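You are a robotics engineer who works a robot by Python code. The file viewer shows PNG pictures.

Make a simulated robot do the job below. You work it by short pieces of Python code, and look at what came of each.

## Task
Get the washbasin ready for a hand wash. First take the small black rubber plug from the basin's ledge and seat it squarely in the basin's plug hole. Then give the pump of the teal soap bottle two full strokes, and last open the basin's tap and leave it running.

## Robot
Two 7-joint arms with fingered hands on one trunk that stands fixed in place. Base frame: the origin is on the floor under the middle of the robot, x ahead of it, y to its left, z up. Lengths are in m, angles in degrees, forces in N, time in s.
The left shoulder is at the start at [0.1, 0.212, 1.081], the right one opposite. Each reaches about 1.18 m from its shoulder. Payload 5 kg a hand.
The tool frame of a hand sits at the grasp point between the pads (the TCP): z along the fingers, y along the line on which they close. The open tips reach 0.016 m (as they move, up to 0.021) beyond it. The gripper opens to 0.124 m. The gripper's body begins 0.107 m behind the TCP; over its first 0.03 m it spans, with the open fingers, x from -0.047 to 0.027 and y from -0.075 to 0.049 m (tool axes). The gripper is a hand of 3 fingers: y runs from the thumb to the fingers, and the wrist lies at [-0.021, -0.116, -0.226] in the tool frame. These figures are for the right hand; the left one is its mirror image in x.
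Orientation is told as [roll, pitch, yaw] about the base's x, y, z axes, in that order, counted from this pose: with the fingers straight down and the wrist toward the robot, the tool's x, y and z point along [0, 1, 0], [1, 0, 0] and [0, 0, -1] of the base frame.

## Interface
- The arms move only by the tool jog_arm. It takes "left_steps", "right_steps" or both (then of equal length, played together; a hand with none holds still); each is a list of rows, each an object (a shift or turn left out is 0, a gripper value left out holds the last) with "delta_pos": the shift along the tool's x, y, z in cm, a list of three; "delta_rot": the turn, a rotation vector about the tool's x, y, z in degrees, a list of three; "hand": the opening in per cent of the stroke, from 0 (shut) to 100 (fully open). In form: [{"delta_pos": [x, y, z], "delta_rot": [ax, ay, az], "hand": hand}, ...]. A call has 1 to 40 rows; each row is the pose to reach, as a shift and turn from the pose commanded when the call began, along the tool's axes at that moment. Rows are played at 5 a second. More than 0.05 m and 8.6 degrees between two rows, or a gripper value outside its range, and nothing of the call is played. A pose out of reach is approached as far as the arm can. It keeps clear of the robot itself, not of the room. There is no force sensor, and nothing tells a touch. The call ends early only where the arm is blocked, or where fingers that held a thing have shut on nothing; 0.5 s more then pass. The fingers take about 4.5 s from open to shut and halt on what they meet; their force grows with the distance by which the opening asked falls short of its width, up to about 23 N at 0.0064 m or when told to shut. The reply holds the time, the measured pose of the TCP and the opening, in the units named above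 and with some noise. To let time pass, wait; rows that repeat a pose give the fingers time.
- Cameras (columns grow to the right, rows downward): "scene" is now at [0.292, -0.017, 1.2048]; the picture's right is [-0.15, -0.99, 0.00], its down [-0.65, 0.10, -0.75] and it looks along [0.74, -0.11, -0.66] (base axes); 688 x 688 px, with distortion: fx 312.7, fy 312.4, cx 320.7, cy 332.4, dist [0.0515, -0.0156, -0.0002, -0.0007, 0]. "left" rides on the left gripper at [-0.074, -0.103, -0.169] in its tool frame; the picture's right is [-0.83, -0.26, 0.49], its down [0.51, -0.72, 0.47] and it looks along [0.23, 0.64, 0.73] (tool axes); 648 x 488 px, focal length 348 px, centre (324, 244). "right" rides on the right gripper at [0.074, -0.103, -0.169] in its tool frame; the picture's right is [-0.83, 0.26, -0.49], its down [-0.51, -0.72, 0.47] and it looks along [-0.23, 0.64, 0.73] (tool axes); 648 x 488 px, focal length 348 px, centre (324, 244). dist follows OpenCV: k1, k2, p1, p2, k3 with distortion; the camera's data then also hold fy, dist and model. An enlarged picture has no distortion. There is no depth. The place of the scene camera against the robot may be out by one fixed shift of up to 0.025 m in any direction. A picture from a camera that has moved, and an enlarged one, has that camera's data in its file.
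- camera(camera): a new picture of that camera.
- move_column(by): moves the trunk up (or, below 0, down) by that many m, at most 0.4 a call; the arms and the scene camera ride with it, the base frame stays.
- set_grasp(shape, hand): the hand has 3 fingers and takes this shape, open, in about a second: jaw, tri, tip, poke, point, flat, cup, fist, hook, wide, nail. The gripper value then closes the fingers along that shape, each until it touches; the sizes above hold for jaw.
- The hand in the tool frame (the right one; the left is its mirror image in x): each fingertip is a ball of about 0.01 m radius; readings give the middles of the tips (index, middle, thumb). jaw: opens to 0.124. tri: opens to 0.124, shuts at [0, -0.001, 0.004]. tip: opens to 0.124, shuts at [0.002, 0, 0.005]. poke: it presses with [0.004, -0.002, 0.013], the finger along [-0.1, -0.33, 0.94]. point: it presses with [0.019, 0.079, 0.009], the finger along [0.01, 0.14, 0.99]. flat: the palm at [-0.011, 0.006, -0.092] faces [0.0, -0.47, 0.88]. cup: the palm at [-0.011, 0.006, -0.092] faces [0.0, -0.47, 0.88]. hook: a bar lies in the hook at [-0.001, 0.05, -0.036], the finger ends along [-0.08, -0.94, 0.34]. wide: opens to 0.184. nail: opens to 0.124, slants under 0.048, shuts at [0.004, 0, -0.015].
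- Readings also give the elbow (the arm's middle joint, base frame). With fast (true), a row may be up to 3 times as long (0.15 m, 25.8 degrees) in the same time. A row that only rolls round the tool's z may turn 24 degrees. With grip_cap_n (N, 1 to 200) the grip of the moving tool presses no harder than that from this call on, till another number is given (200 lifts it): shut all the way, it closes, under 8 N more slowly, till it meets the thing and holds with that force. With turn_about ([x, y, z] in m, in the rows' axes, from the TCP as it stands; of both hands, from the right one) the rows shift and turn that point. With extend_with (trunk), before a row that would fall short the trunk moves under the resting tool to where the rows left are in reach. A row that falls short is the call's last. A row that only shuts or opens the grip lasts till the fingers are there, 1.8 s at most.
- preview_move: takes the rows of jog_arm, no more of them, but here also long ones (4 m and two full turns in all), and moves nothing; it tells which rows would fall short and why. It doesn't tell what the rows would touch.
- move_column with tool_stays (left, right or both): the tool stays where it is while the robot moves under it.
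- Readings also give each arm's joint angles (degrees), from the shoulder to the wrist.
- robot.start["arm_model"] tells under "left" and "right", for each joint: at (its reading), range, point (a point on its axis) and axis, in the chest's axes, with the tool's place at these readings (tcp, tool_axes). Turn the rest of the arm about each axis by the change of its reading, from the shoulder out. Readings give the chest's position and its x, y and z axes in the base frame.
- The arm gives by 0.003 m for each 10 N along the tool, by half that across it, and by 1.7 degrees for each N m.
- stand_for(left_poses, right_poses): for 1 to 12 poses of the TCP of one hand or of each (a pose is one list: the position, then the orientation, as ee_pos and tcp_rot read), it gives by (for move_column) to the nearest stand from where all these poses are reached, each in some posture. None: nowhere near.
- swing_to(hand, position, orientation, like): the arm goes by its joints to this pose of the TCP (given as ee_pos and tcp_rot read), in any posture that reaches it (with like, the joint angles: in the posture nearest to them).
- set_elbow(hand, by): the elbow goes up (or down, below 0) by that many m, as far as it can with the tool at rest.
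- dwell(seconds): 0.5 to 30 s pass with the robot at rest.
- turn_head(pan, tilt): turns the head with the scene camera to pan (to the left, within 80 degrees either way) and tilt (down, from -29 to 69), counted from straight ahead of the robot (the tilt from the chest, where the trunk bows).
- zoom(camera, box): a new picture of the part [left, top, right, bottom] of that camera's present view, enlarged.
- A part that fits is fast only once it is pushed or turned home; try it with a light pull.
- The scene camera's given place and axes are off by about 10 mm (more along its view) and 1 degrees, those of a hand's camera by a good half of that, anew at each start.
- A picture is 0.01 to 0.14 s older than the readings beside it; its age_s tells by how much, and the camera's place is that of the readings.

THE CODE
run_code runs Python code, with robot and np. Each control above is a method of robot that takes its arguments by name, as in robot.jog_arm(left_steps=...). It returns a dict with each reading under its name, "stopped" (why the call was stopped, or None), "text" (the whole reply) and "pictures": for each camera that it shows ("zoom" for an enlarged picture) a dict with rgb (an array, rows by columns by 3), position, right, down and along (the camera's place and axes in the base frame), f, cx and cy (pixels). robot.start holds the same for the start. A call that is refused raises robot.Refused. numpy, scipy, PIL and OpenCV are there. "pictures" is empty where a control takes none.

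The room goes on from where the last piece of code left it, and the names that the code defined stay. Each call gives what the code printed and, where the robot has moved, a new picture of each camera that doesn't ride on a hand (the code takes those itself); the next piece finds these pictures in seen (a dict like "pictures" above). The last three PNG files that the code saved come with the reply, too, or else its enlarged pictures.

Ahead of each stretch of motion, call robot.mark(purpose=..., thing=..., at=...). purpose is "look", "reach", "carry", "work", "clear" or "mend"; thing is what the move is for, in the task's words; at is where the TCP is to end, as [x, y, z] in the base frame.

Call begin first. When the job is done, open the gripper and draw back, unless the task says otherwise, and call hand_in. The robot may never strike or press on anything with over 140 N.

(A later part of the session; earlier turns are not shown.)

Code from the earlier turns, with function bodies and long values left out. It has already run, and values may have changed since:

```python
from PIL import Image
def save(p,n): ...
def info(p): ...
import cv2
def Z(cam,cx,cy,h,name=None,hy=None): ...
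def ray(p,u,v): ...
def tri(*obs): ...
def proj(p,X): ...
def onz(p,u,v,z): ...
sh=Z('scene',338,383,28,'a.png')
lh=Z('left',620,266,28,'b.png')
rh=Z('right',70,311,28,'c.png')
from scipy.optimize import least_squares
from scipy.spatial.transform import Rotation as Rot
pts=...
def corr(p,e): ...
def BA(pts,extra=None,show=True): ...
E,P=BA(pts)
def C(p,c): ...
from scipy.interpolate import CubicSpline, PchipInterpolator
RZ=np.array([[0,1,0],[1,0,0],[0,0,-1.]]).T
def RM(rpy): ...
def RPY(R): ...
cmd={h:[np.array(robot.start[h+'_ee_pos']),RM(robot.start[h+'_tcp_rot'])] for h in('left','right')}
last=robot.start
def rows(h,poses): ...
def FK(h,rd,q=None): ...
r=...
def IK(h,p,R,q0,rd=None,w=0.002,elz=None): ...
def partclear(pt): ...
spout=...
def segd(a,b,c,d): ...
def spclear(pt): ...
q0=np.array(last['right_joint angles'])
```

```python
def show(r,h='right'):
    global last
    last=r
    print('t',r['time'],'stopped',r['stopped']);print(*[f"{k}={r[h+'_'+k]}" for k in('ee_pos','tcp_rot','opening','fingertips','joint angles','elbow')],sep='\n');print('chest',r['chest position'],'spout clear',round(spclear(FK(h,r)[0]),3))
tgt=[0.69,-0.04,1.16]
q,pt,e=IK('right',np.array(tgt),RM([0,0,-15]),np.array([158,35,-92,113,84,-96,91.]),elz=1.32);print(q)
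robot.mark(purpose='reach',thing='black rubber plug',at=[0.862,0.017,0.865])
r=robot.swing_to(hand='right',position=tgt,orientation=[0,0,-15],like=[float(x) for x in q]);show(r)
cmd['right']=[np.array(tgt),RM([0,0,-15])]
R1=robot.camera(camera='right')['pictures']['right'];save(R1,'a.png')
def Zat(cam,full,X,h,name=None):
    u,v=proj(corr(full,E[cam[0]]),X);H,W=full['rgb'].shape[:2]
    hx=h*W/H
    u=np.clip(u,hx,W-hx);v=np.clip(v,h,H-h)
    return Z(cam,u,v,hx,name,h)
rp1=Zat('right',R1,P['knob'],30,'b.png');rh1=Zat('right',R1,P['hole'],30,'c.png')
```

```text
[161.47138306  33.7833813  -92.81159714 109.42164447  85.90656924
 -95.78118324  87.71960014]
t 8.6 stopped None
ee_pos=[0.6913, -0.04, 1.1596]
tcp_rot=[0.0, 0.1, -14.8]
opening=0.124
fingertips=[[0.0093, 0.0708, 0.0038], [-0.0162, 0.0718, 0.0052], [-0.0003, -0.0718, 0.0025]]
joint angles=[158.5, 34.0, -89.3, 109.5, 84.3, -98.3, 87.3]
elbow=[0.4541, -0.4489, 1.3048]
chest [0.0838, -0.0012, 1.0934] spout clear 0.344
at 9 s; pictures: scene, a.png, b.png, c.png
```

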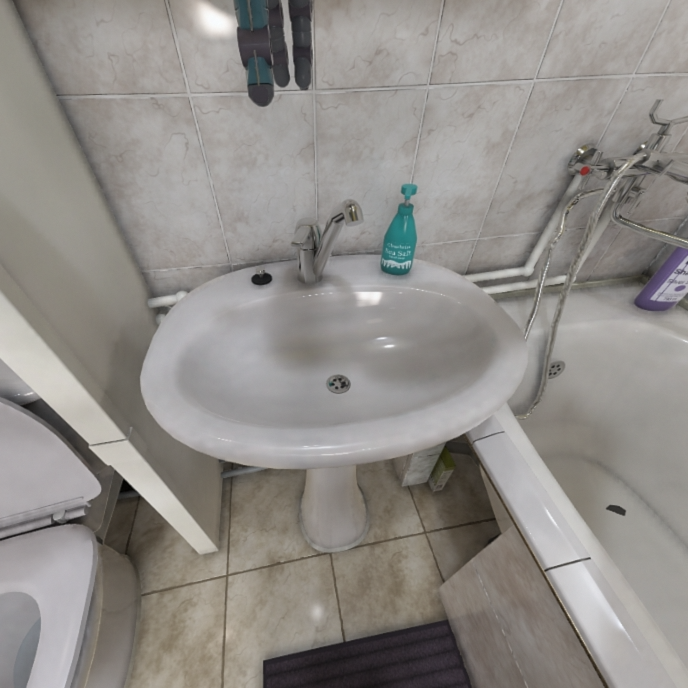

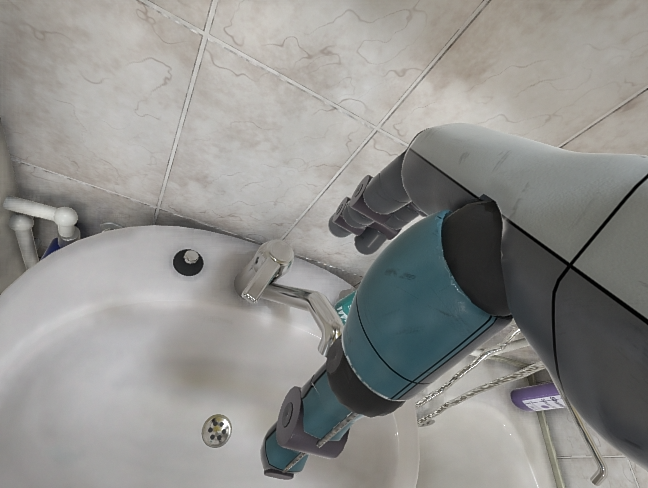

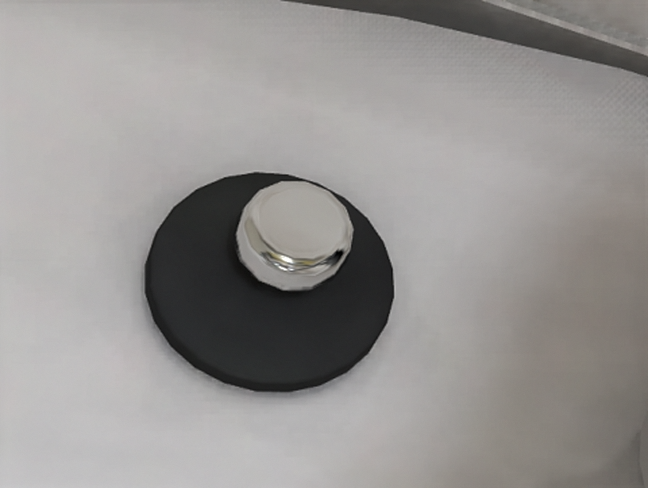

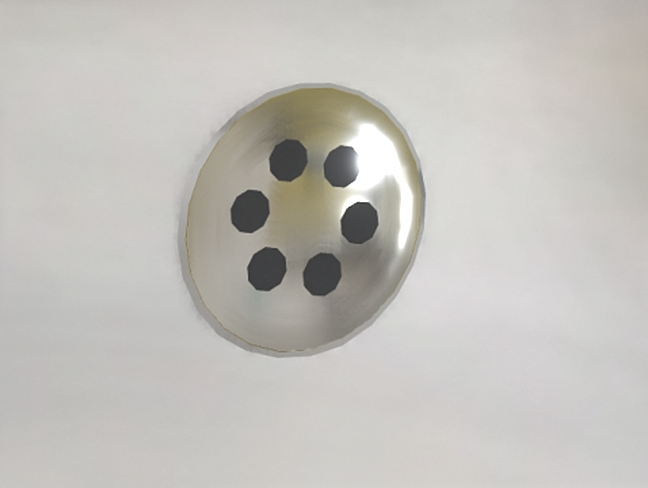

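```python
r1=last
pts['knob'].append(('r',rp1,301,220));pts['disc'].append(('r',rp1,272,277));pts['hole'].append(('r',rh1,304.6,217.3))
pts['A'].append(('r',R1,206,35));pts['B'].append(('r',R1,377,128));pts['A2'].append(('r',R1,157.5,208))
E,P=BA(pts)
rt1=Z('right',292,292,80,'a.png',60)
sf1=Z('scene',275,60,55,'b.png')
L1=robot.camera(camera='left')['pictures']['left'];save(L1,'c.png')
def tips(r,h='right'): return np.array(r[h+'_fingertips'])@RM(r[h+'_tcp_rot']).T+r[h+'_ee_pos']
def overlay(p,c,Xs,name,rad=0.01):
    im=np.ascontiguousarray(p['rgb']).copy();q=C(p,c)
    for X in Xs:
        u=proj(q,X);z=(X-q['position'])@q['along']
        cv2.circle(im,tuple(int(round(x)) for x in u),max(1,int(rad*p['f']/z)),(255,0,0),1);cv2.circle(im,tuple(int(round(x)) for x in u),2,(255,0,0),-1)
    Image.fromarray(im).save(name)
overlay(sf1,'s',tips(r1),'b.png')
```

```text
cost 15.35131745897143
s [-2.8 11.1  7.3] [-0.91  0.27  1.3 ]
l [-0.6 -1.2  2.4] [-0.37 -0.33  0.02]
r [ 1.3  1.1 -2.3] [ 0.1   0.53 -0.21]
knob [0.8751 0.0183 0.8518] [2.5 2.4 3.8]
disc [0.8741 0.0185 0.8296] [2.6 2.4 3.8]
hole [ 0.6664 -0.1056  0.7033] [3.2 2.8 3.7]
levtip [ 0.7892 -0.0531  0.9412] [2.5 2.3 3.5]
cap [ 0.8649 -0.0837  0.9488] [2.4 2.2 3.6]
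levroot [ 0.8479 -0.0776  0.9462] [2.4 2.3 3.6]
pump [ 0.8548 -0.2698  0.9996] [2.6 2.2 3.7]
nozzle [ 0.8144 -0.251   0.996 ] [2.6 2.2 3.6]
A [0.9459 0.0845 1.1321] [2.8 2.1 3.6]
A2 [0.9541 0.0848 0.8253] [2.5 2.4 4.1]
B [ 0.9504 -0.1152  1.1297] [2.3 2.  3.6]
at 9 s; pictures: a.png, c.png, b.png
```

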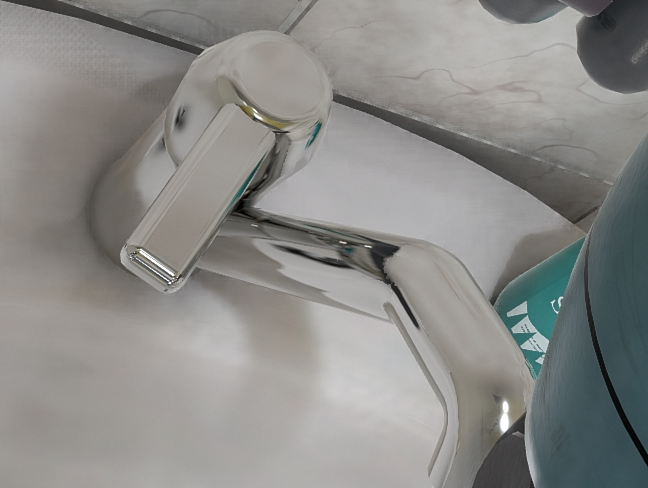

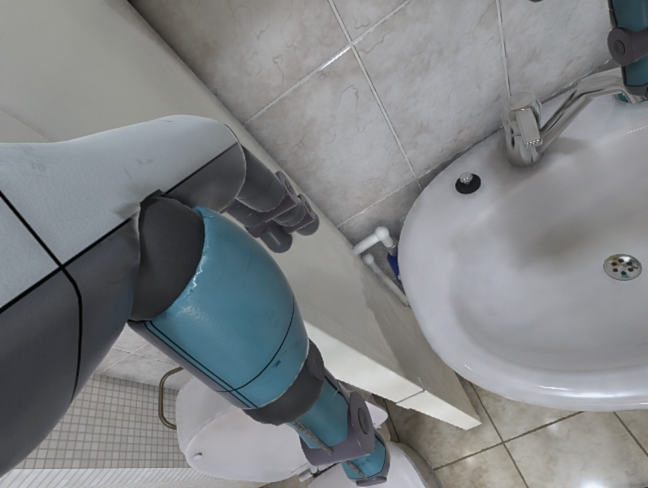

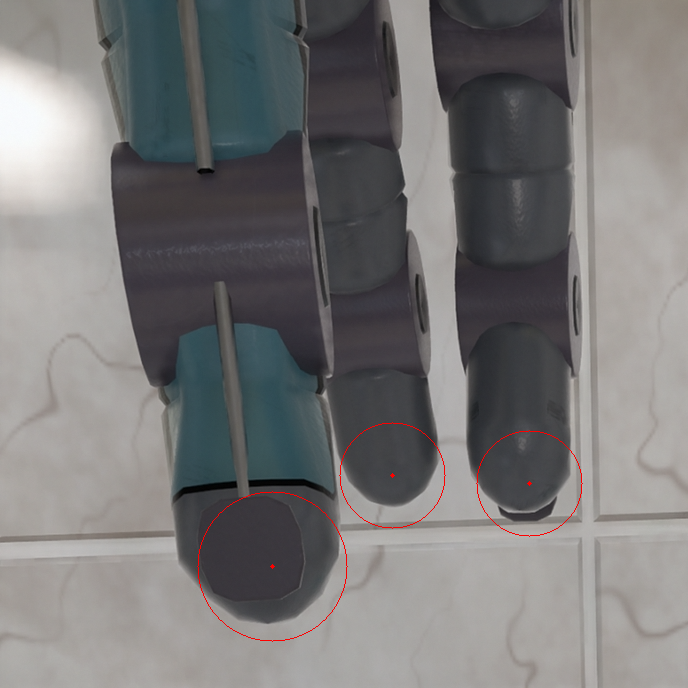

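```python
pts['levtip'].append(('r',rt1,152,269));pts['cap'].append(('r',rt1,276,77));pts['levroot'].append(('r',rt1,252,117))
def path(h,way,n,g=None,ease=True):
    # way: list of (pos,rpy or R); smooth curve from the commanded pose
    ps=[cmd[h][0]]+[np.array(w[0],float) for w in way]
    Rs=[cmd[h][1]]+[w[1] if np.shape(w[1])==(3,3) else RM(w[1]) for w in way]
    d=[np.linalg.norm(ps[i+1]-ps[i])+0.15*Rot.from_matrix(Rs[i].T@Rs[i+1]).magnitude()+1e-6 for i in range(len(ps)-1)]
    s=np.r_[0,np.cumsum(d)];s/=s[-1]
    cs=PchipInterpolator(s,np.array(ps));rv=PchipInterpolator(s,np.array([Rot.from_matrix(Rs[0].T@R).as_rotvec() for R in Rs]))
    t=np.arange(1,n+1)/n
    if ease:t=0.4*t+0.6*(3*t*t-2*t**3)
    t=np.clip(t,0,1)
    out=[]
    for i,x in enumerate(t):
        gg=None if g is None else (g if np.isscalar(g) else g[0]+(g[1]-g[0])*min(1,(i+1)/(n*g[2] if len(g)>2 else n)))
        out.append((cs(x),Rs[0]@Rot.from_rotvec(rv(x)).as_matrix(),gg))
    return out
def go(h,poses,check=True,**kw):
    rw=rows(h,poses)
    if check:
        t=robot.preview_move(**{h+'_steps':rw})['text']
        if 'every row is in reach' not in t: print('NOT MOVED',t);return None
    r=robot.jog_arm(**{h+'_steps':rw},**kw)
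    cmd[h]=[np.array(poses[-1][0]),poses[-1][1]];show(r,h);print('cmd',np.round(cmd[h][0],4),np.round(RPY(cmd[h][1]),1))
    if r['stopped']:print(r['text'])
    return r
robot.mark(purpose='reach',thing='black rubber plug',at=[0.875,0.02,0.853])
r2=go('right',path('right',[([0.79,0.02,1.04],[0,0,-24]),([0.855,0.03,0.915],[0,0,-30])],15,g=(100,40,0.9)))
R2=robot.camera(camera='right')['pictures']['right'];save(R2,'a.png')
rp2=Zat('right',R2,P['knob']-[0,0,.012],40,'b.png')
sf2=Z('scene',265,240,60);overlay(sf2,'s',tips(r2),'c.png')
```

```text
t 12.1 stopped None
ee_pos=[0.8547, 0.0287, 0.9155]
tcp_rot=[-0.2, -0.1, -29.7]
opening=0.0472
fingertips=[[0.009, 0.0313, 0.0046], [-0.0156, 0.0334, 0.0041], [-0.0004, -0.0343, 0.0029]]
joint angles=[141.3, 18.2, -103.0, 89.5, 67.8, -88.7, 101.4]
elbow=[0.5523, -0.3296, 1.1923]
chest [0.0838, -0.0009, 1.0928] spout clear 0.145
cmd [0.855 0.03  0.915] [  0.   0. -30.]
at 12 s; pictures: scene, a.png, b.png, c.png
```

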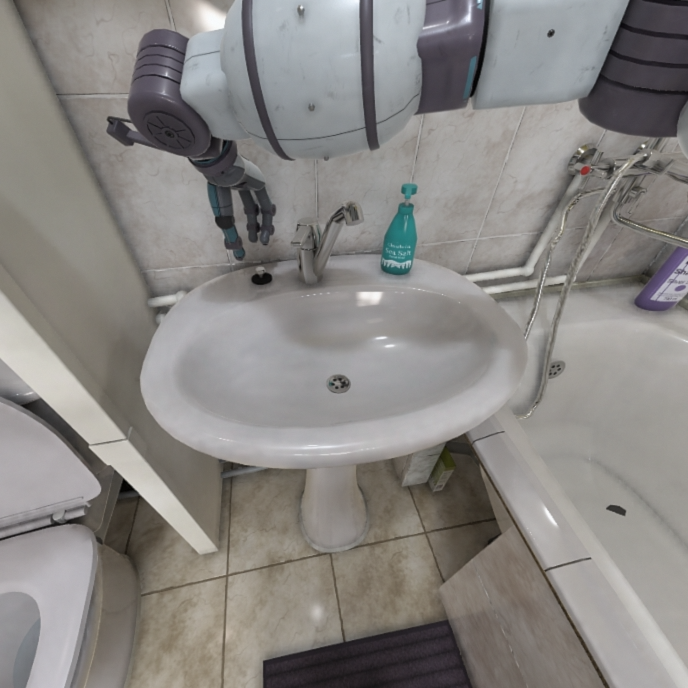

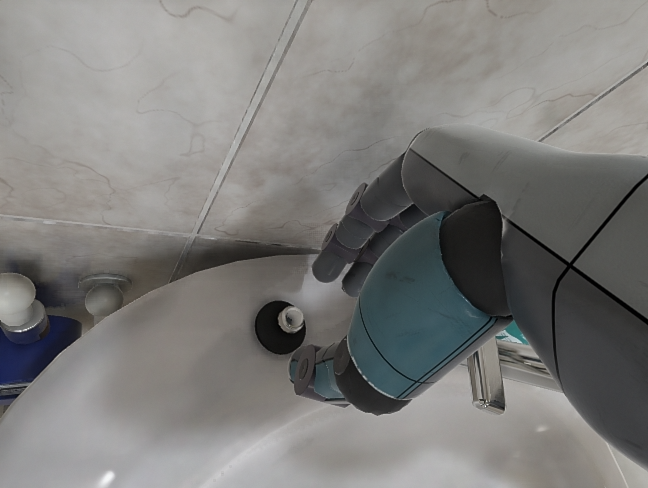

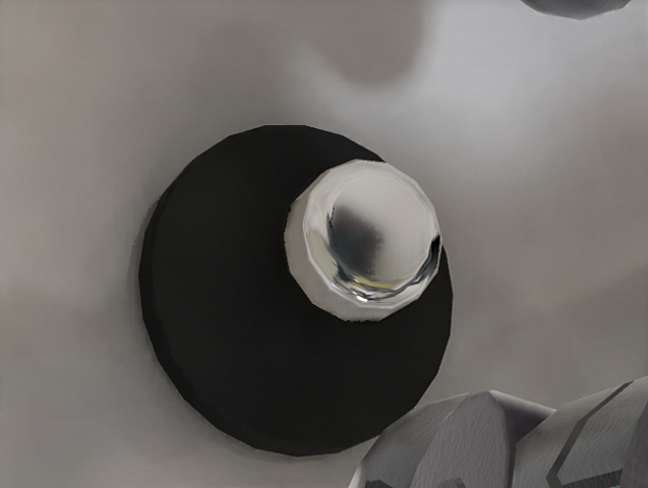

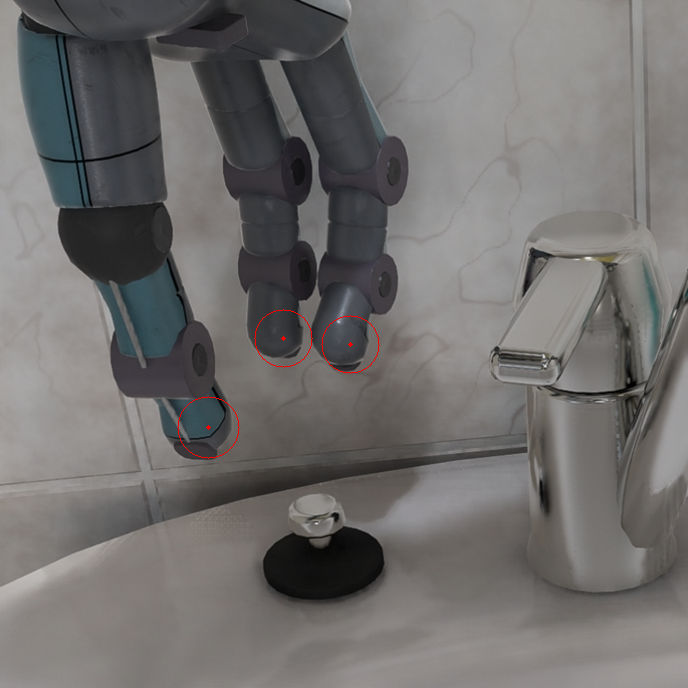

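```python
pts['knob'].append(('r',rp2,376,230));pts['disc'].append(('r',rp2,302,288));pts['A2'].append(('r',R2,194,235.5));pts['levtip'].append(('r',R2,489,407))
E,P=BA(pts)
rf2=Z('right',325,320,120,None,90);overlay(rf2,'r',tips(r2),'a.png')
sf2b=Z('scene',255,255,35);overlay(sf2b,'s',list(tips(r2))+[P['knob'],P['disc']],'b.png')
L2=robot.camera(camera='left')['pictures']['left'];save(L2,'c.png')
for n in('knob','disc'):
    for c,p,u,v in pts[n]:print(n,c,np.round((proj(C(p,c),P[n])-[u,v])/p['f']*np.linalg.norm(P[n]-p['position'])*1000,1))
```

```text
cost 27.572039136813224
s [-7.  12.9  7.1] [-0.81  0.34  1.46]
l [-3.7 -0.9  4. ] [-0.42 -0.27  0.17]
r [-1.3  1.  -3.8] [ 0.11  0.53 -0.06]
knob [0.8741 0.0211 0.8525] [2.2 2.  3.2]
disc [0.8733 0.0214 0.8303] [2.2 2.1 3.2]
hole [ 0.666  -0.1019  0.7031] [2.5 2.3 3.3]
levtip [ 0.7888 -0.05    0.9412] [2.3 2.  3. ]
cap [ 0.8653 -0.0805  0.9481] [2.2 1.9 3.1]
levroot [ 0.8485 -0.0745  0.9455] [2.2 1.9 3.1]
pump [ 0.8543 -0.2672  0.999 ] [2.3 1.8 3.2]
nozzle [ 0.8139 -0.2483  0.9953] [2.3 1.8 3.1]
A [0.9453 0.0871 1.1322] [2.7 1.9 3.1]
A2 [0.9536 0.0875 0.826 ] [2.2 2.1 3.4]
B [ 0.9499 -0.1128  1.1296] [2.1 1.7 3.1]
knob s [ 0.6 -0.4]
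knob l [ 0.2 -0.1]
knob r [-0.3  0. ]
knob r [-0.3  0.5]
knob r [-0.4 -0.6]
disc s [0.5 0.1]
disc l [ 0.3 -0.5]
disc r [-0.4 -0.1]
disc r [-0.3  0.4]
disc r [-0.3 -0.5]
at 12 s; pictures: a.png, b.png, c.png
```

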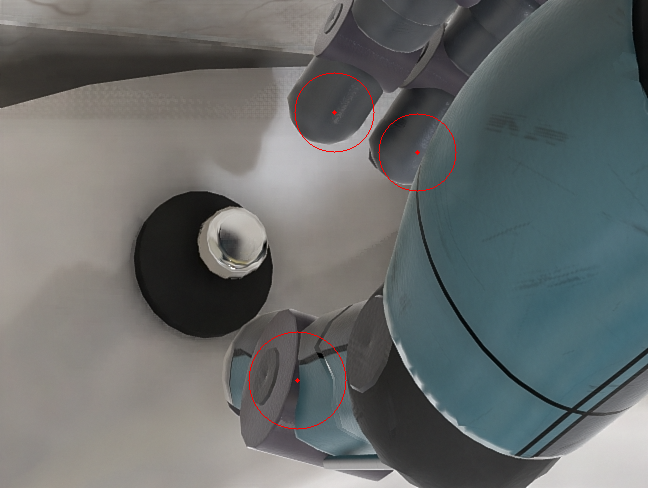

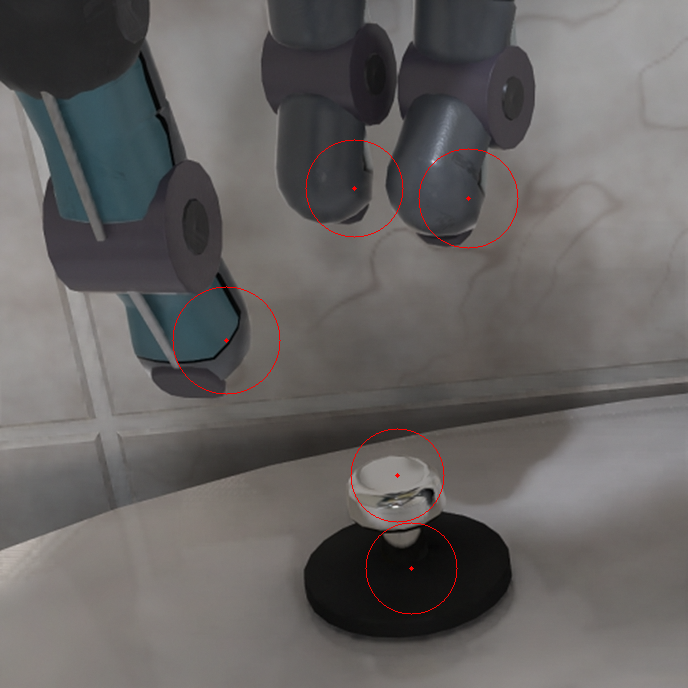

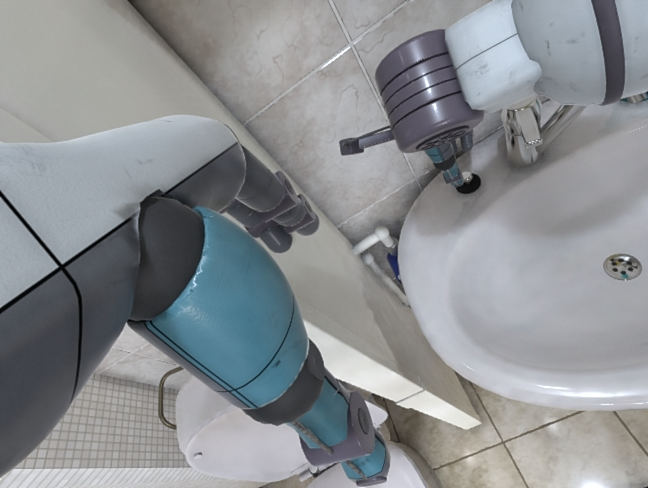

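```python
known=[]
for p,rd,uv in((sf2b,r2,[(325,175),(435,187),(195,338)]),(sf1,r1,[(385,452),(520,460),(256,545)])):
    for X,u in zip(tips(rd),uv):known.append(('s',p,X,u,(.001,.003)))
for X,u in zip(tips(r2),[(329,104),(408,146)]):known.append(('r',rf2,X,u,(.001,.001)))
def extra(E,P):
    r=[(proj(corr(p,E[c]),X)-u)/p['f']*np.linalg.norm(X-p['position'])/np.array(s) for c,p,X,u,s in known]
    r.append((P['knob']-P['disc'])[:2]/.001)
    return np.concatenate(r)
E,P=BA(pts,extra);print(np.round(extra(E,P),1))
overlay(rf2,'r',tips(r2),'a.png');overlay(sf2b,'s',list(tips(r2))+[P['knob'],P['disc']],'b.png')
lf2=Z('left',460,165,40,None,30);overlay(lf2,'l',list(tips(r2))+[P['knob'],P['disc']],'c.png')
```

```text
cost 33.869248786567795
s [-1.9 12.1 10.1] [-1.01  0.36  1.28]
l [ 0.8 -2.1  6. ] [-0.49 -0.13  0.05]
r [1.3 2.6 0.9] [ 0.03  0.5  -0.25]
knob [0.874  0.0162 0.8492] [0.9 0.5 1.1]
disc [0.8734 0.0164 0.8267] [0.9 0.6 1.1]
hole [ 0.6661 -0.1075  0.7005] [1.1 0.8 1.4]
levtip [ 0.7891 -0.0548  0.9384] [0.9 0.5 0.9]
cap [ 0.8658 -0.0852  0.9449] [0.9 0.5 1. ]
levroot [ 0.8489 -0.0792  0.9423] [0.9 0.5 1. ]
pump [ 0.8549 -0.2714  0.9963] [1.4 0.7 1.2]
nozzle [ 0.8145 -0.2526  0.9927] [1.3 0.6 1.1]
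A [0.9467 0.0829 1.1281] [1.7 0.7 1. ]
A2 [0.9536 0.0827 0.822 ] [1.  0.6 1.4]
B [ 0.9507 -0.1169  1.1259] [1.1 0.6 1. ]
[ 0.4 -0.1  1.4 -0.2  0.1 -0.7 -0.6  0.   0.2  0.   0.4 -0.4 -1.1  0.3
  0.3  0.1  0.7 -0.2]
at 12 s; pictures: a.png, b.png, c.png
```

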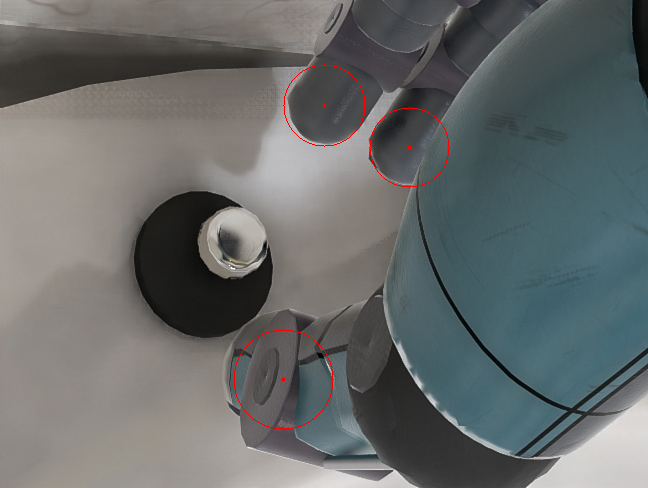

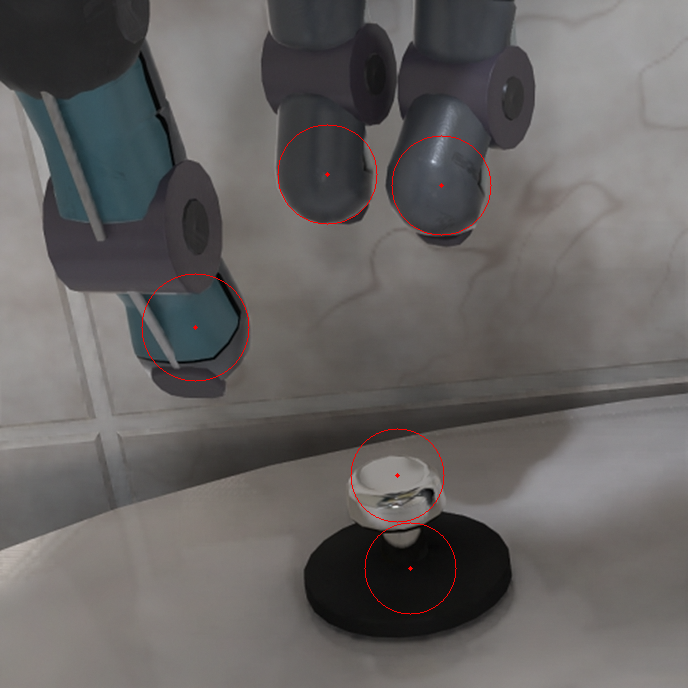

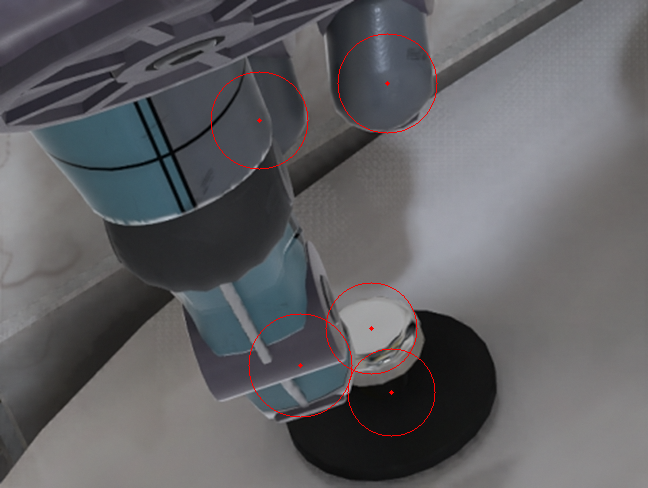

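```python
Rg=RM([0,0,-30]);G=np.array([0.8737,0.0163,0.848])-Rg@[-0.0033,0.001,0]
robot.mark(purpose='reach',thing='black rubber plug',at=[float(x) for x in G])
r3=go('right',path('right',[(G+[-0.002,0.001,0.025],Rg),(G,Rg)],7,g=(40,29,0.9)))
R3=robot.camera(camera='right')['pictures']['right']
rf3=Z('right',325,320,100,None,75);overlay(rf3,'r',list(tips(r3))+[P['knob']],'a.png')
sf3=Z('scene',261,268,35);overlay(sf3,'s',list(tips(r3))+[P['knob']],'b.png')
lf3=Z('left',465,178,40,None,30);overlay(lf3,'l',list(tips(r3))+[P['knob']],'c.png')
```

```text
t 14.0 stopped None
ee_pos=[0.8745, 0.0186, 0.8477]
tcp_rot=[-0.1, 0.0, -30.1]
opening=0.0355
fingertips=[[0.0094, 0.0259, 0.0046], [-0.0151, 0.0277, 0.0049], [0.0008, -0.0264, 0.0028]]
joint angles=[136.7, 17.9, -105.4, 87.1, 63.7, -85.0, 102.4]
elbow=[0.5585, -0.3256, 1.1554]
chest [0.0838, -0.001, 1.0934] spout clear 0.088
cmd [0.8745 0.0197 0.848 ] [  0.   0. -30.]
at 14 s; pictures: scene, a.png, b.png, c.png
```

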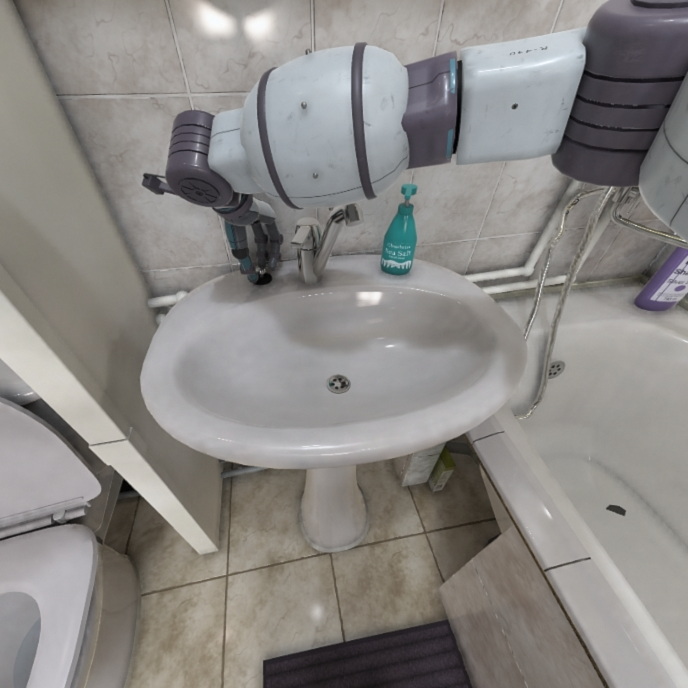

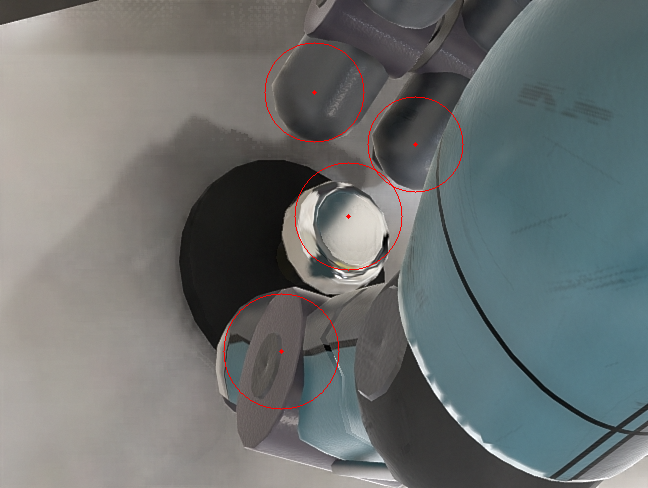

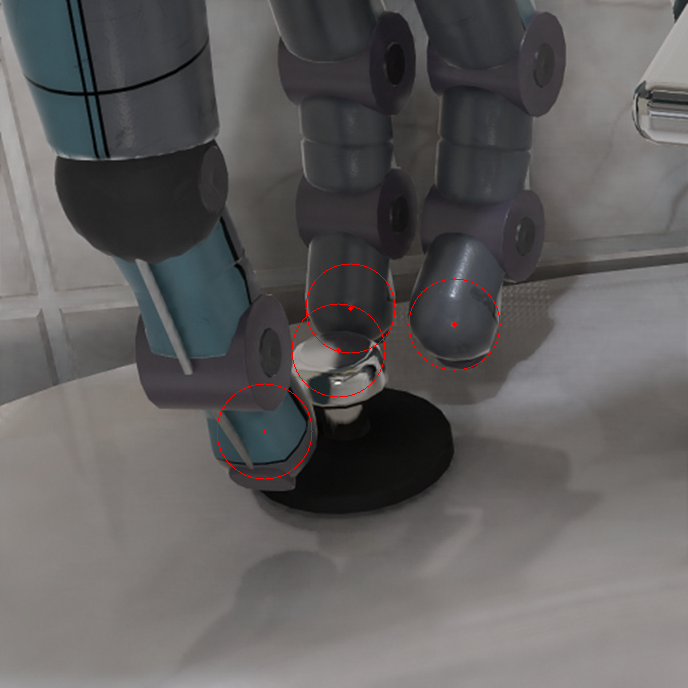

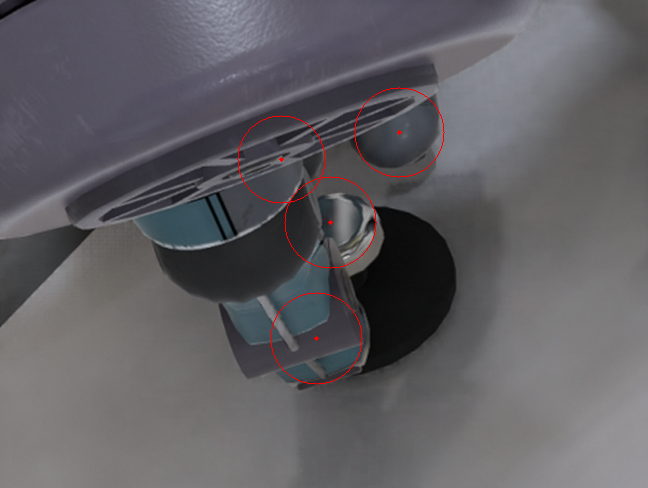

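```python
r4=go('right',[(G,Rg,0),(G,Rg,0)],check=False,grip_cap_n=9)
rf4=Z('right',325,320,100,'a.png',75)
sf4=Z('scene',261,268,35,'b.png')
```

```text
t 15.8 stopped None
ee_pos=[0.8744, 0.0186, 0.8481]
tcp_rot=[0.0, 0.0, -30.1]
opening=0.0108
fingertips=[[0.0095, 0.0116, 0.0059], [-0.0144, 0.0131, 0.0051], [-0.0003, -0.0188, 0.0031]]
joint angles=[136.7, 17.9, -105.4, 87.1, 63.7, -85.0, 102.4]
elbow=[0.5585, -0.3256, 1.1554]
chest [0.0837, -0.0011, 1.0934] spout clear 0.088
cmd [0.8745 0.0197 0.848 ] [  0.   0. -30.]
at 16 s; pictures: scene, a.png, b.png
```

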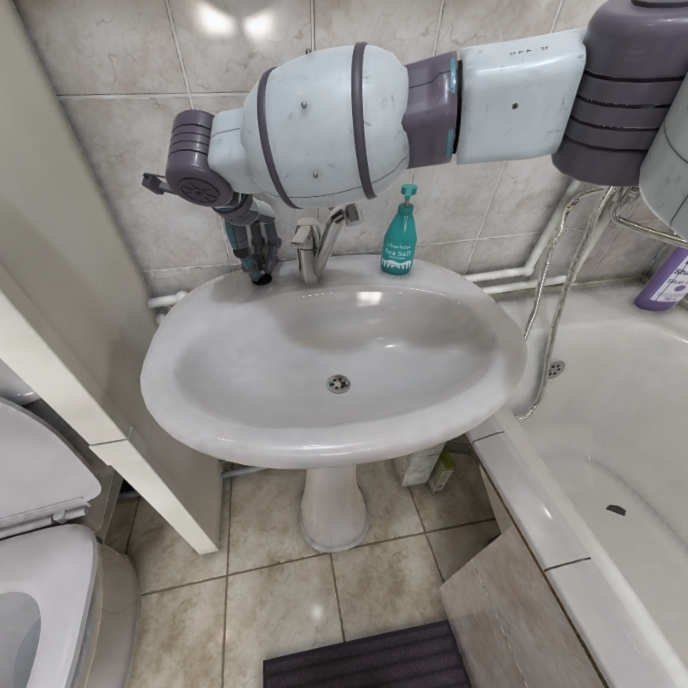

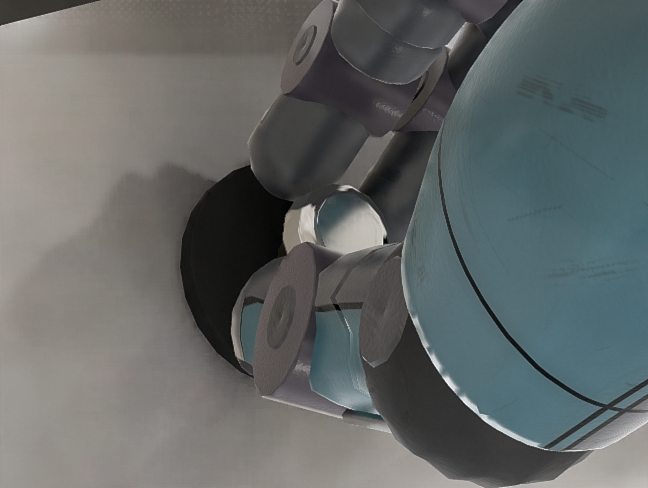

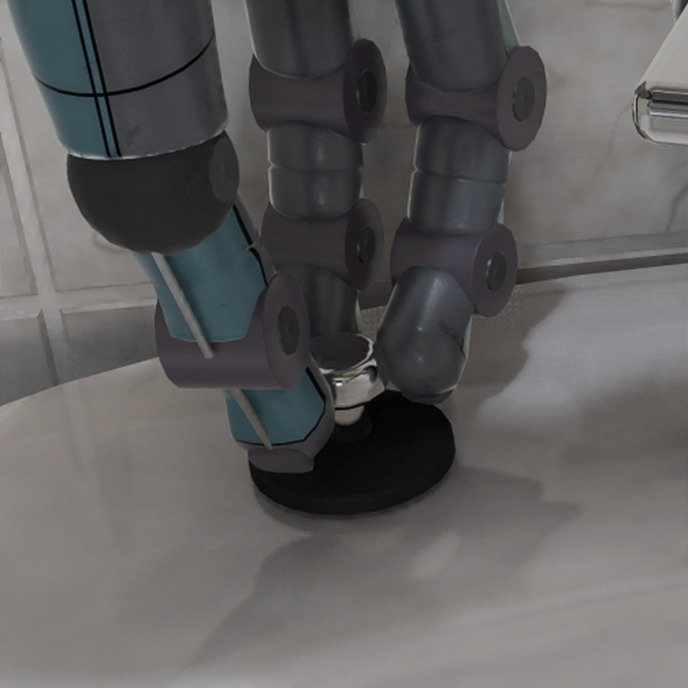

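```python
H=P['hole'].copy()
robot.mark(purpose='carry',thing='black rubber plug',at=[0.668,-0.106,0.727])
r5=go('right',path('right',[(G+[0,0,0.015],Rg),(G+[-0.012,0.004,0.04],Rg)],5))
rf5=Z('right',325,320,100,'a.png',75)
sf5=Z('scene',258,255,35,'b.png')
for yaw in(-30,-10):
    q=np.array(r5['right_joint angles'])
    pp=path('right',[([0.76,0.01,0.89],[0,0,-30]),([0.675,-0.06,0.83],[0,0,(yaw*2-30)/3]),([0.668,-0.105,0.765],[0,0,yaw])],16)
    for p,R,g in pp:
        q,pt,e=IK('right',p,R,q);print(np.round(p,3),np.round(q),np.round(pt[3],2),round(e,3),round(spclear(pt),3))
    print(robot.preview_move(right_steps=rows('right',pp+[([0.668,-0.105,0.72],RM([0,0,yaw]),None)]))['text'])
```

```text
t 17.3 stopped None
ee_pos=[0.8631, 0.0232, 0.8874]
tcp_rot=[0.0, 0.0, -30.1]
opening=0.0095
fingertips=[[0.0087, 0.0111, 0.0053], [-0.0165, 0.0133, 0.0053], [-0.0003, -0.0188, 0.0031]]
joint angles=[139.5, 18.3, -104.0, 88.8, 66.1, -87.4, 102.1]
elbow=[0.5567, -0.3295, 1.1764]
chest [0.084, -0.0, 1.0929] spout clear 0.121
cmd [0.8625 0.0237 0.888 ] [  0.   0. -30.]
[0.852 0.023 0.889] [ 140.   19. -104.   91.   66.  -88.  103.] [ 0.55 -0.33  1.18] 0.0 0.124
[0.837 0.023 0.889] [ 140.   20. -104.   93.   66.  -89.  105.] [ 0.55 -0.34  1.18] 0.0 0.129
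[0.819 0.021 0.89 ] [ 140.   21. -104.   97.   66.  -90.  107.] [ 0.55 -0.35  1.18] 0.0 0.135
[0.799 0.018 0.89 ] [ 141.   22. -104.  100.   67.  -91.  109.] [ 0.55 -0.36  1.19] 0.0 0.141
[0.779 0.014 0.89 ] [ 141.   23. -104.  103.   67.  -92.  111.] [ 0.54 -0.36  1.19] 0.0 0.149
[0.759 0.01  0.89 ] [ 142.   24. -104.  107.   67.  -93.  112.] [ 0.54 -0.37  1.19] 0.0 0.157
[0.738 0.001 0.886] [ 142.   25. -104.  110.   67.  -94.  115.] [ 0.53 -0.39  1.19] 0.0 0.163
[ 0.717 -0.012  0.876] [ 142.   27. -104.  114.   66.  -94.  117.] [ 0.53 -0.4   1.19] 0.0 0.161
[ 0.698 -0.028  0.862] [ 141.   29. -105.  118.   65.  -95.  119.] [ 0.52 -0.42  1.18] 0.0 0.156
[ 0.683 -0.044  0.846] [ 140.   32. -107.  121.   63.  -94.  120.] [ 0.52 -0.43  1.17] 0.0 0.151
[ 0.675 -0.059  0.831] [ 140.   33. -108.  123.   61.  -94.  121.] [ 0.51 -0.45  1.17] 0.0 0.146
[ 0.672 -0.071  0.817] [ 139.   35. -109.  124.   60.  -93.  121.] [ 0.51 -0.46  1.16] 0.0 0.141
[ 0.67  -0.082  0.801] [ 138.   36. -110.  125.   58.  -92.  121.] [ 0.5  -0.46  1.15] 0.0 0.138
[ 0.669 -0.092  0.787] [ 137.   37. -111.  125.   56.  -92.  121.] [ 0.5  -0.47  1.14] 0.0 0.138
[ 0.668 -0.099  0.774] [ 136.   38. -112.  125.   54.  -91.  121.] [ 0.5  -0.48  1.14] 0.0 0.139
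[ 0.668 -0.105  0.765] [ 136.   38. -113.  125.   53.  -90.  122.] [ 0.49 -0.48  1.13] 0.0 0.14
every row is in reach
right fingertips at the last pose, as now bent (base frame): [[0.682, -0.103, 0.715], [0.671, -0.125, 0.715], [0.652, -0.095, 0.717]]
[0.849 0.023 0.889] [ 140.   19. -104.   91.   66.  -88.  103.] [ 0.55 -0.33  1.18] 0.0 0.125
[0.831 0.022 0.889] [ 140.   20. -104.   94.   66.  -89.  105.] [ 0.55 -0.34  1.18] 0.0 0.13
[0.81 0.02 0.89] [ 141.   21. -104.   98.   66.  -90.  107.] [ 0.55 -0.35  1.19] 0.0 0.137
[0.788 0.016 0.89 ] [ 141.   22. -104.  102.   67.  -92.  110.] [ 0.54 -0.36  1.19] 0.0 0.146
[0.766 0.012 0.89 ] [ 142.   23. -104.  105.   67.  -93.  112.] [ 0.54 -0.37  1.19] 0.0 0.154
[0.746 0.005 0.889] [ 142.   25. -104.  109.   67.  -93.  113.] [ 0.54 -0.38  1.19] 0.0 0.162
[ 0.726 -0.005  0.882] [ 142.   27. -104.  113.   66.  -93.  114.] [ 0.53 -0.4   1.19] 0.0 0.162
[ 0.708 -0.018  0.871] [ 142.   29. -105.  117.   64.  -92.  113.] [ 0.52 -0.42  1.19] 0.0 0.155
[ 0.692 -0.033  0.858] [ 141.   32. -106.  121.   62.  -90.  112.] [ 0.51 -0.44  1.18] 0.0 0.148
[ 0.681 -0.048  0.843] [ 141.   35. -107.  124.   59.  -88.  111.] [ 0.5  -0.46  1.17] 0.0 0.142
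[ 0.675 -0.061  0.829] [ 140.   37. -109.  125.   57.  -86.  109.] [ 0.49 -0.47  1.16] 0.0 0.136
[ 0.672 -0.072  0.815] [ 139.   39. -110.  126.   55.  -84.  107.] [ 0.49 -0.49  1.16] 0.0 0.132
[ 0.67  -0.083  0.8  ] [ 138.   41. -111.  127.   52.  -82.  106.] [ 0.48 -0.5   1.15] 0.0 0.131
[ 0.669 -0.092  0.786] [ 137.   42. -112.  128.   50.  -80.  105.] [ 0.47 -0.51  1.14] 0.0 0.132
[ 0.668 -0.1    0.774] [ 137.   43. -113.  128.   48.  -79.  104.] [ 0.47 -0.51  1.13] 0.0 0.134
[ 0.668 -0.105  0.765] [ 136.   44. -114.  128.   47.  -78.  103.] [ 0.47 -0.52  1.13] 0.0 0.136
every row is in reach
right fingertips at the last pose, as now bent (base frame): [[0.68, -0.098, 0.715], [0.678, -0.123, 0.715], [0.649, -0.102, 0.717]]
at 17 s; pictures: scene, a.png, b.png
```

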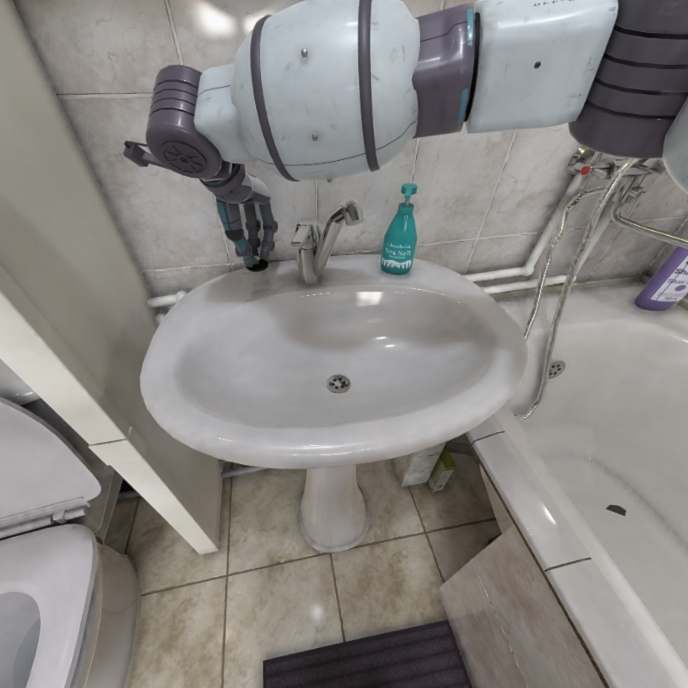

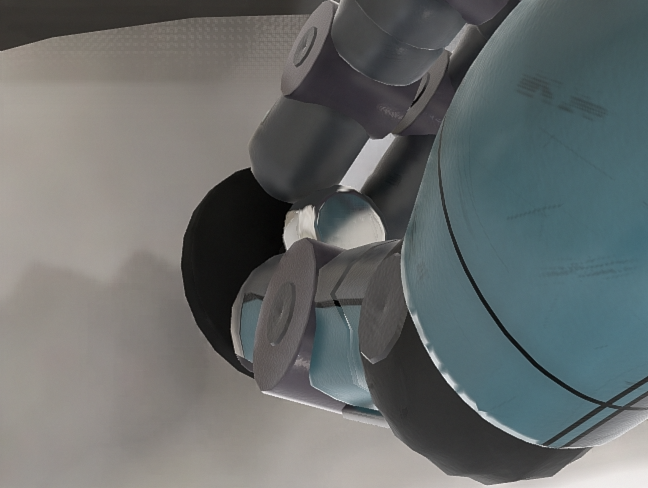

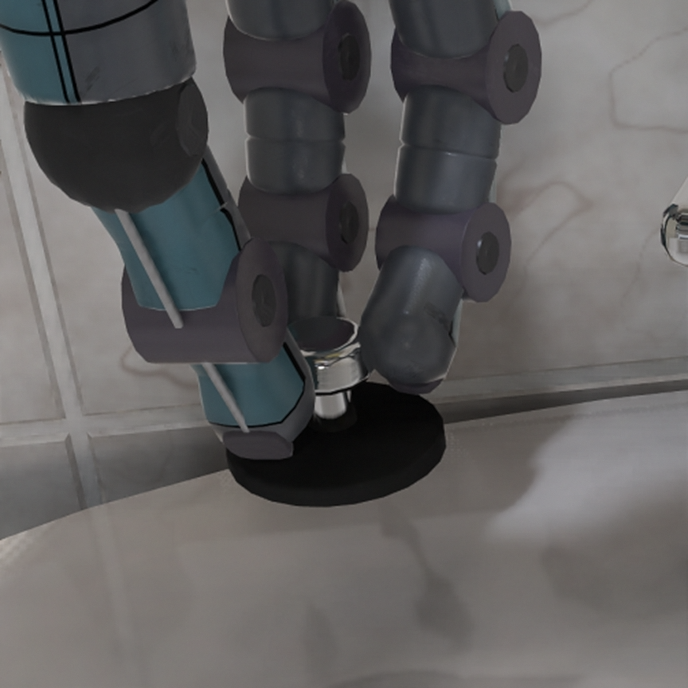

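```python
Rh=RM([0,0,-8]);off=np.array([-0.003,-0.002,0])
T=H-Rh@off
r6=go('right',path('right',[([0.76,0.012,0.89],[0,0,-28]),([0.678,-0.055,0.825],[0,0,-16]),([T[0],T[1],0.76],Rh)],17))
R6=robot.camera(camera='right')['pictures']['right']
rf6=Z('right',300,325,100,'a.png',75)
sf6=Z('scene',338,372,35,'b.png')
lf6=Z('left',602,255,46,'c.png',35)
```

```text
t 21.1 stopped None
ee_pos=[0.6682, -0.1043, 0.7603]
tcp_rot=[-0.1, 0.0, -7.9]
opening=0.0087
fingertips=[[0.0077, 0.0112, 0.0051], [-0.0143, 0.0122, 0.0051], [-0.0005, -0.0177, 0.0028]]
joint angles=[135.6, 44.1, -113.8, 127.6, 46.3, -76.6, 101.6]
elbow=[0.4651, -0.5219, 1.1232]
chest [0.0847, 0.0013, 1.0921] spout clear 0.136
cmd [ 0.6685 -0.1048  0.76  ] [ 0.  0. -8.]
at 21 s; pictures: scene, a.png, b.png, c.png
```

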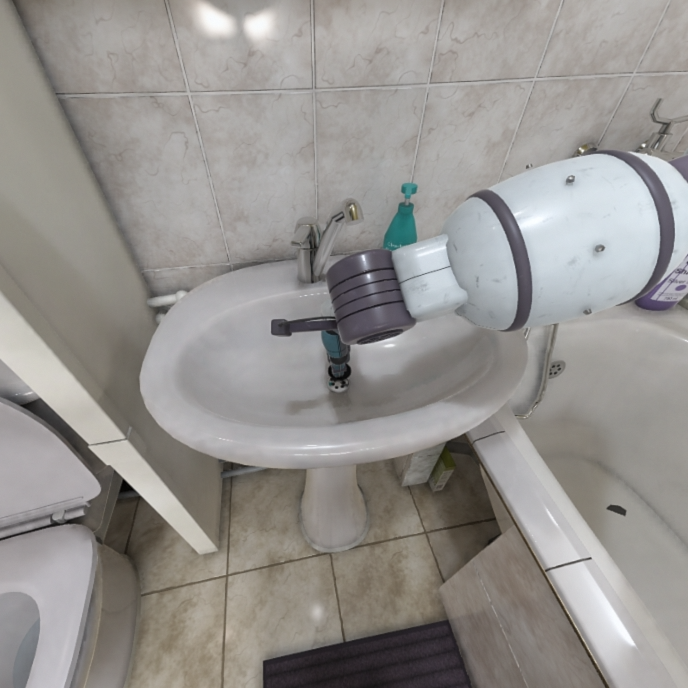

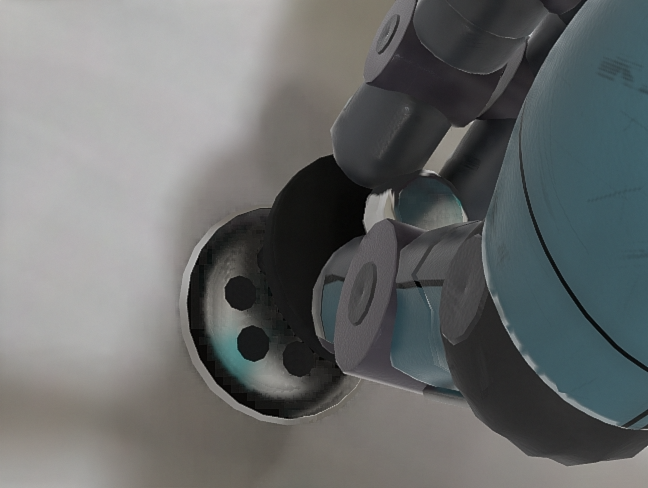

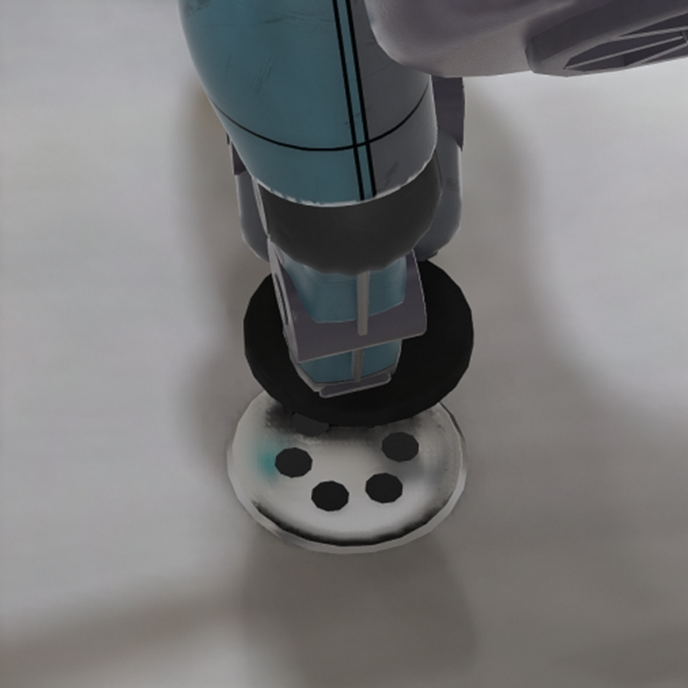

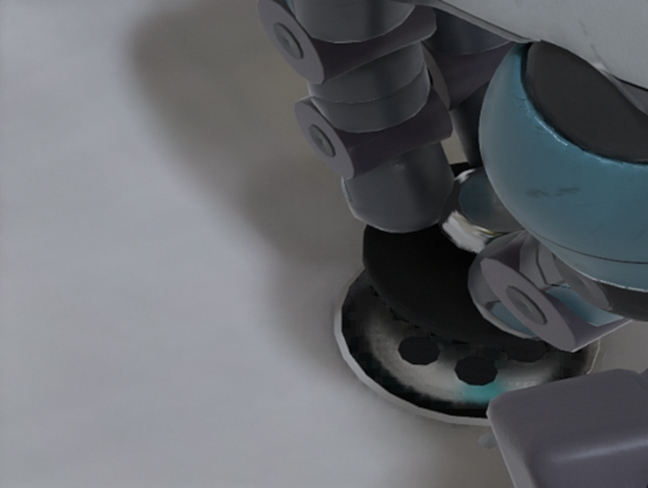

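```python
print(tri((C(sf6,'s'),346.5,454.5),(C(rf6,'r'),287,307),(C(lf6,'l'),469,327)))
for p,c,u in((sf6,'s',(346.5,454.5)),(rf6,'r',(287,307)),(lf6,'l',(469,327))):print(c,onz(C(p,c),*u,H[2]))
# hole plane from the six dots
def hexfit(p,c,uv):
    q=C(p,c)
    def f(x):
        R=Rot.from_euler('xyz',[x[2],x[3],0]).as_matrix()
        return np.concatenate([proj(q,np.array([x[0],x[1],H[2]])+R@[x[5]*np.cos(x[4]-k*np.pi/3),x[5]*np.sin(x[4]-k*np.pi/3),0])-uv[k] for k in range(6)])
    s=least_squares(f,[H[0],H[1],0,0,0,0.011]);print(c,np.round(s.x[:2],4),np.round(np.degrees(s.x[2:5]),1),s.x[5],s.cost)
hexfit(sh,'s',[(368,301),(414,342),(394,394),(327,404),(281,362),(302,311)])
hexfit(lh,'l',[(412,199),(484,223),(496,276),(435,305),(363,281),(353,227)])
hexfit(rh,'r',[(390,218),(383,270),(322,297),(267,272),(275,219),(337,193)])
def circ(p,c,cs,name):
    im=np.ascontiguousarray(np.clip((p['rgb']/255.)**0.6*255,0,255).astype('uint8'));q=C(p,c)
    for X,rad,col in cs:
        for a in np.linspace(0,2*np.pi,60,endpoint=False):
            u=proj(q,X+rad*np.array([np.cos(a),np.sin(a),0]));cv2.circle(im,tuple(int(round(x)) for x in u),1,col,-1)
    Image.fromarray(im).save(name)
K=np.array(r6['right_ee_pos'])+Rh@off
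cs=[(K+[0,0,-0.0213],0.0226,(255,0,0)),(K+[0,0,-0.026],0.0226,(255,255,0)),(H,0.0243,(0,255,0)),(K+[0,0,0.001],0.009,(255,0,255))]
circ(rf6,'r',cs,'a.png');circ(sf6,'s',cs,'b.png');circ(lf6,'l',cs,'c.png')
```

```text
(array([ 0.66690251, -0.10782801,  0.69963736]), [0.0001, 0.0004, 0.0003])
s [ 0.66627088 -0.10780827  0.70052839]
r [ 0.66678239 -0.10717048  0.70052839]
l [ 0.66636131 -0.10764922  0.70052839]
s [ 0.6662 -0.108 ] [  0.1  -0.7 -29.6] 0.010847581651369103 0.0433804311774043
l [ 0.6664 -0.1074] [  0.7   0.6 -29.6] 0.01083527674430134 0.6773289415776065
r [ 0.6663 -0.1074] [ -0.4   0.1 -30.3] 0.01085374684538198 0.15909173445069513
at 21 s; pictures: a.png, b.png, c.png
```

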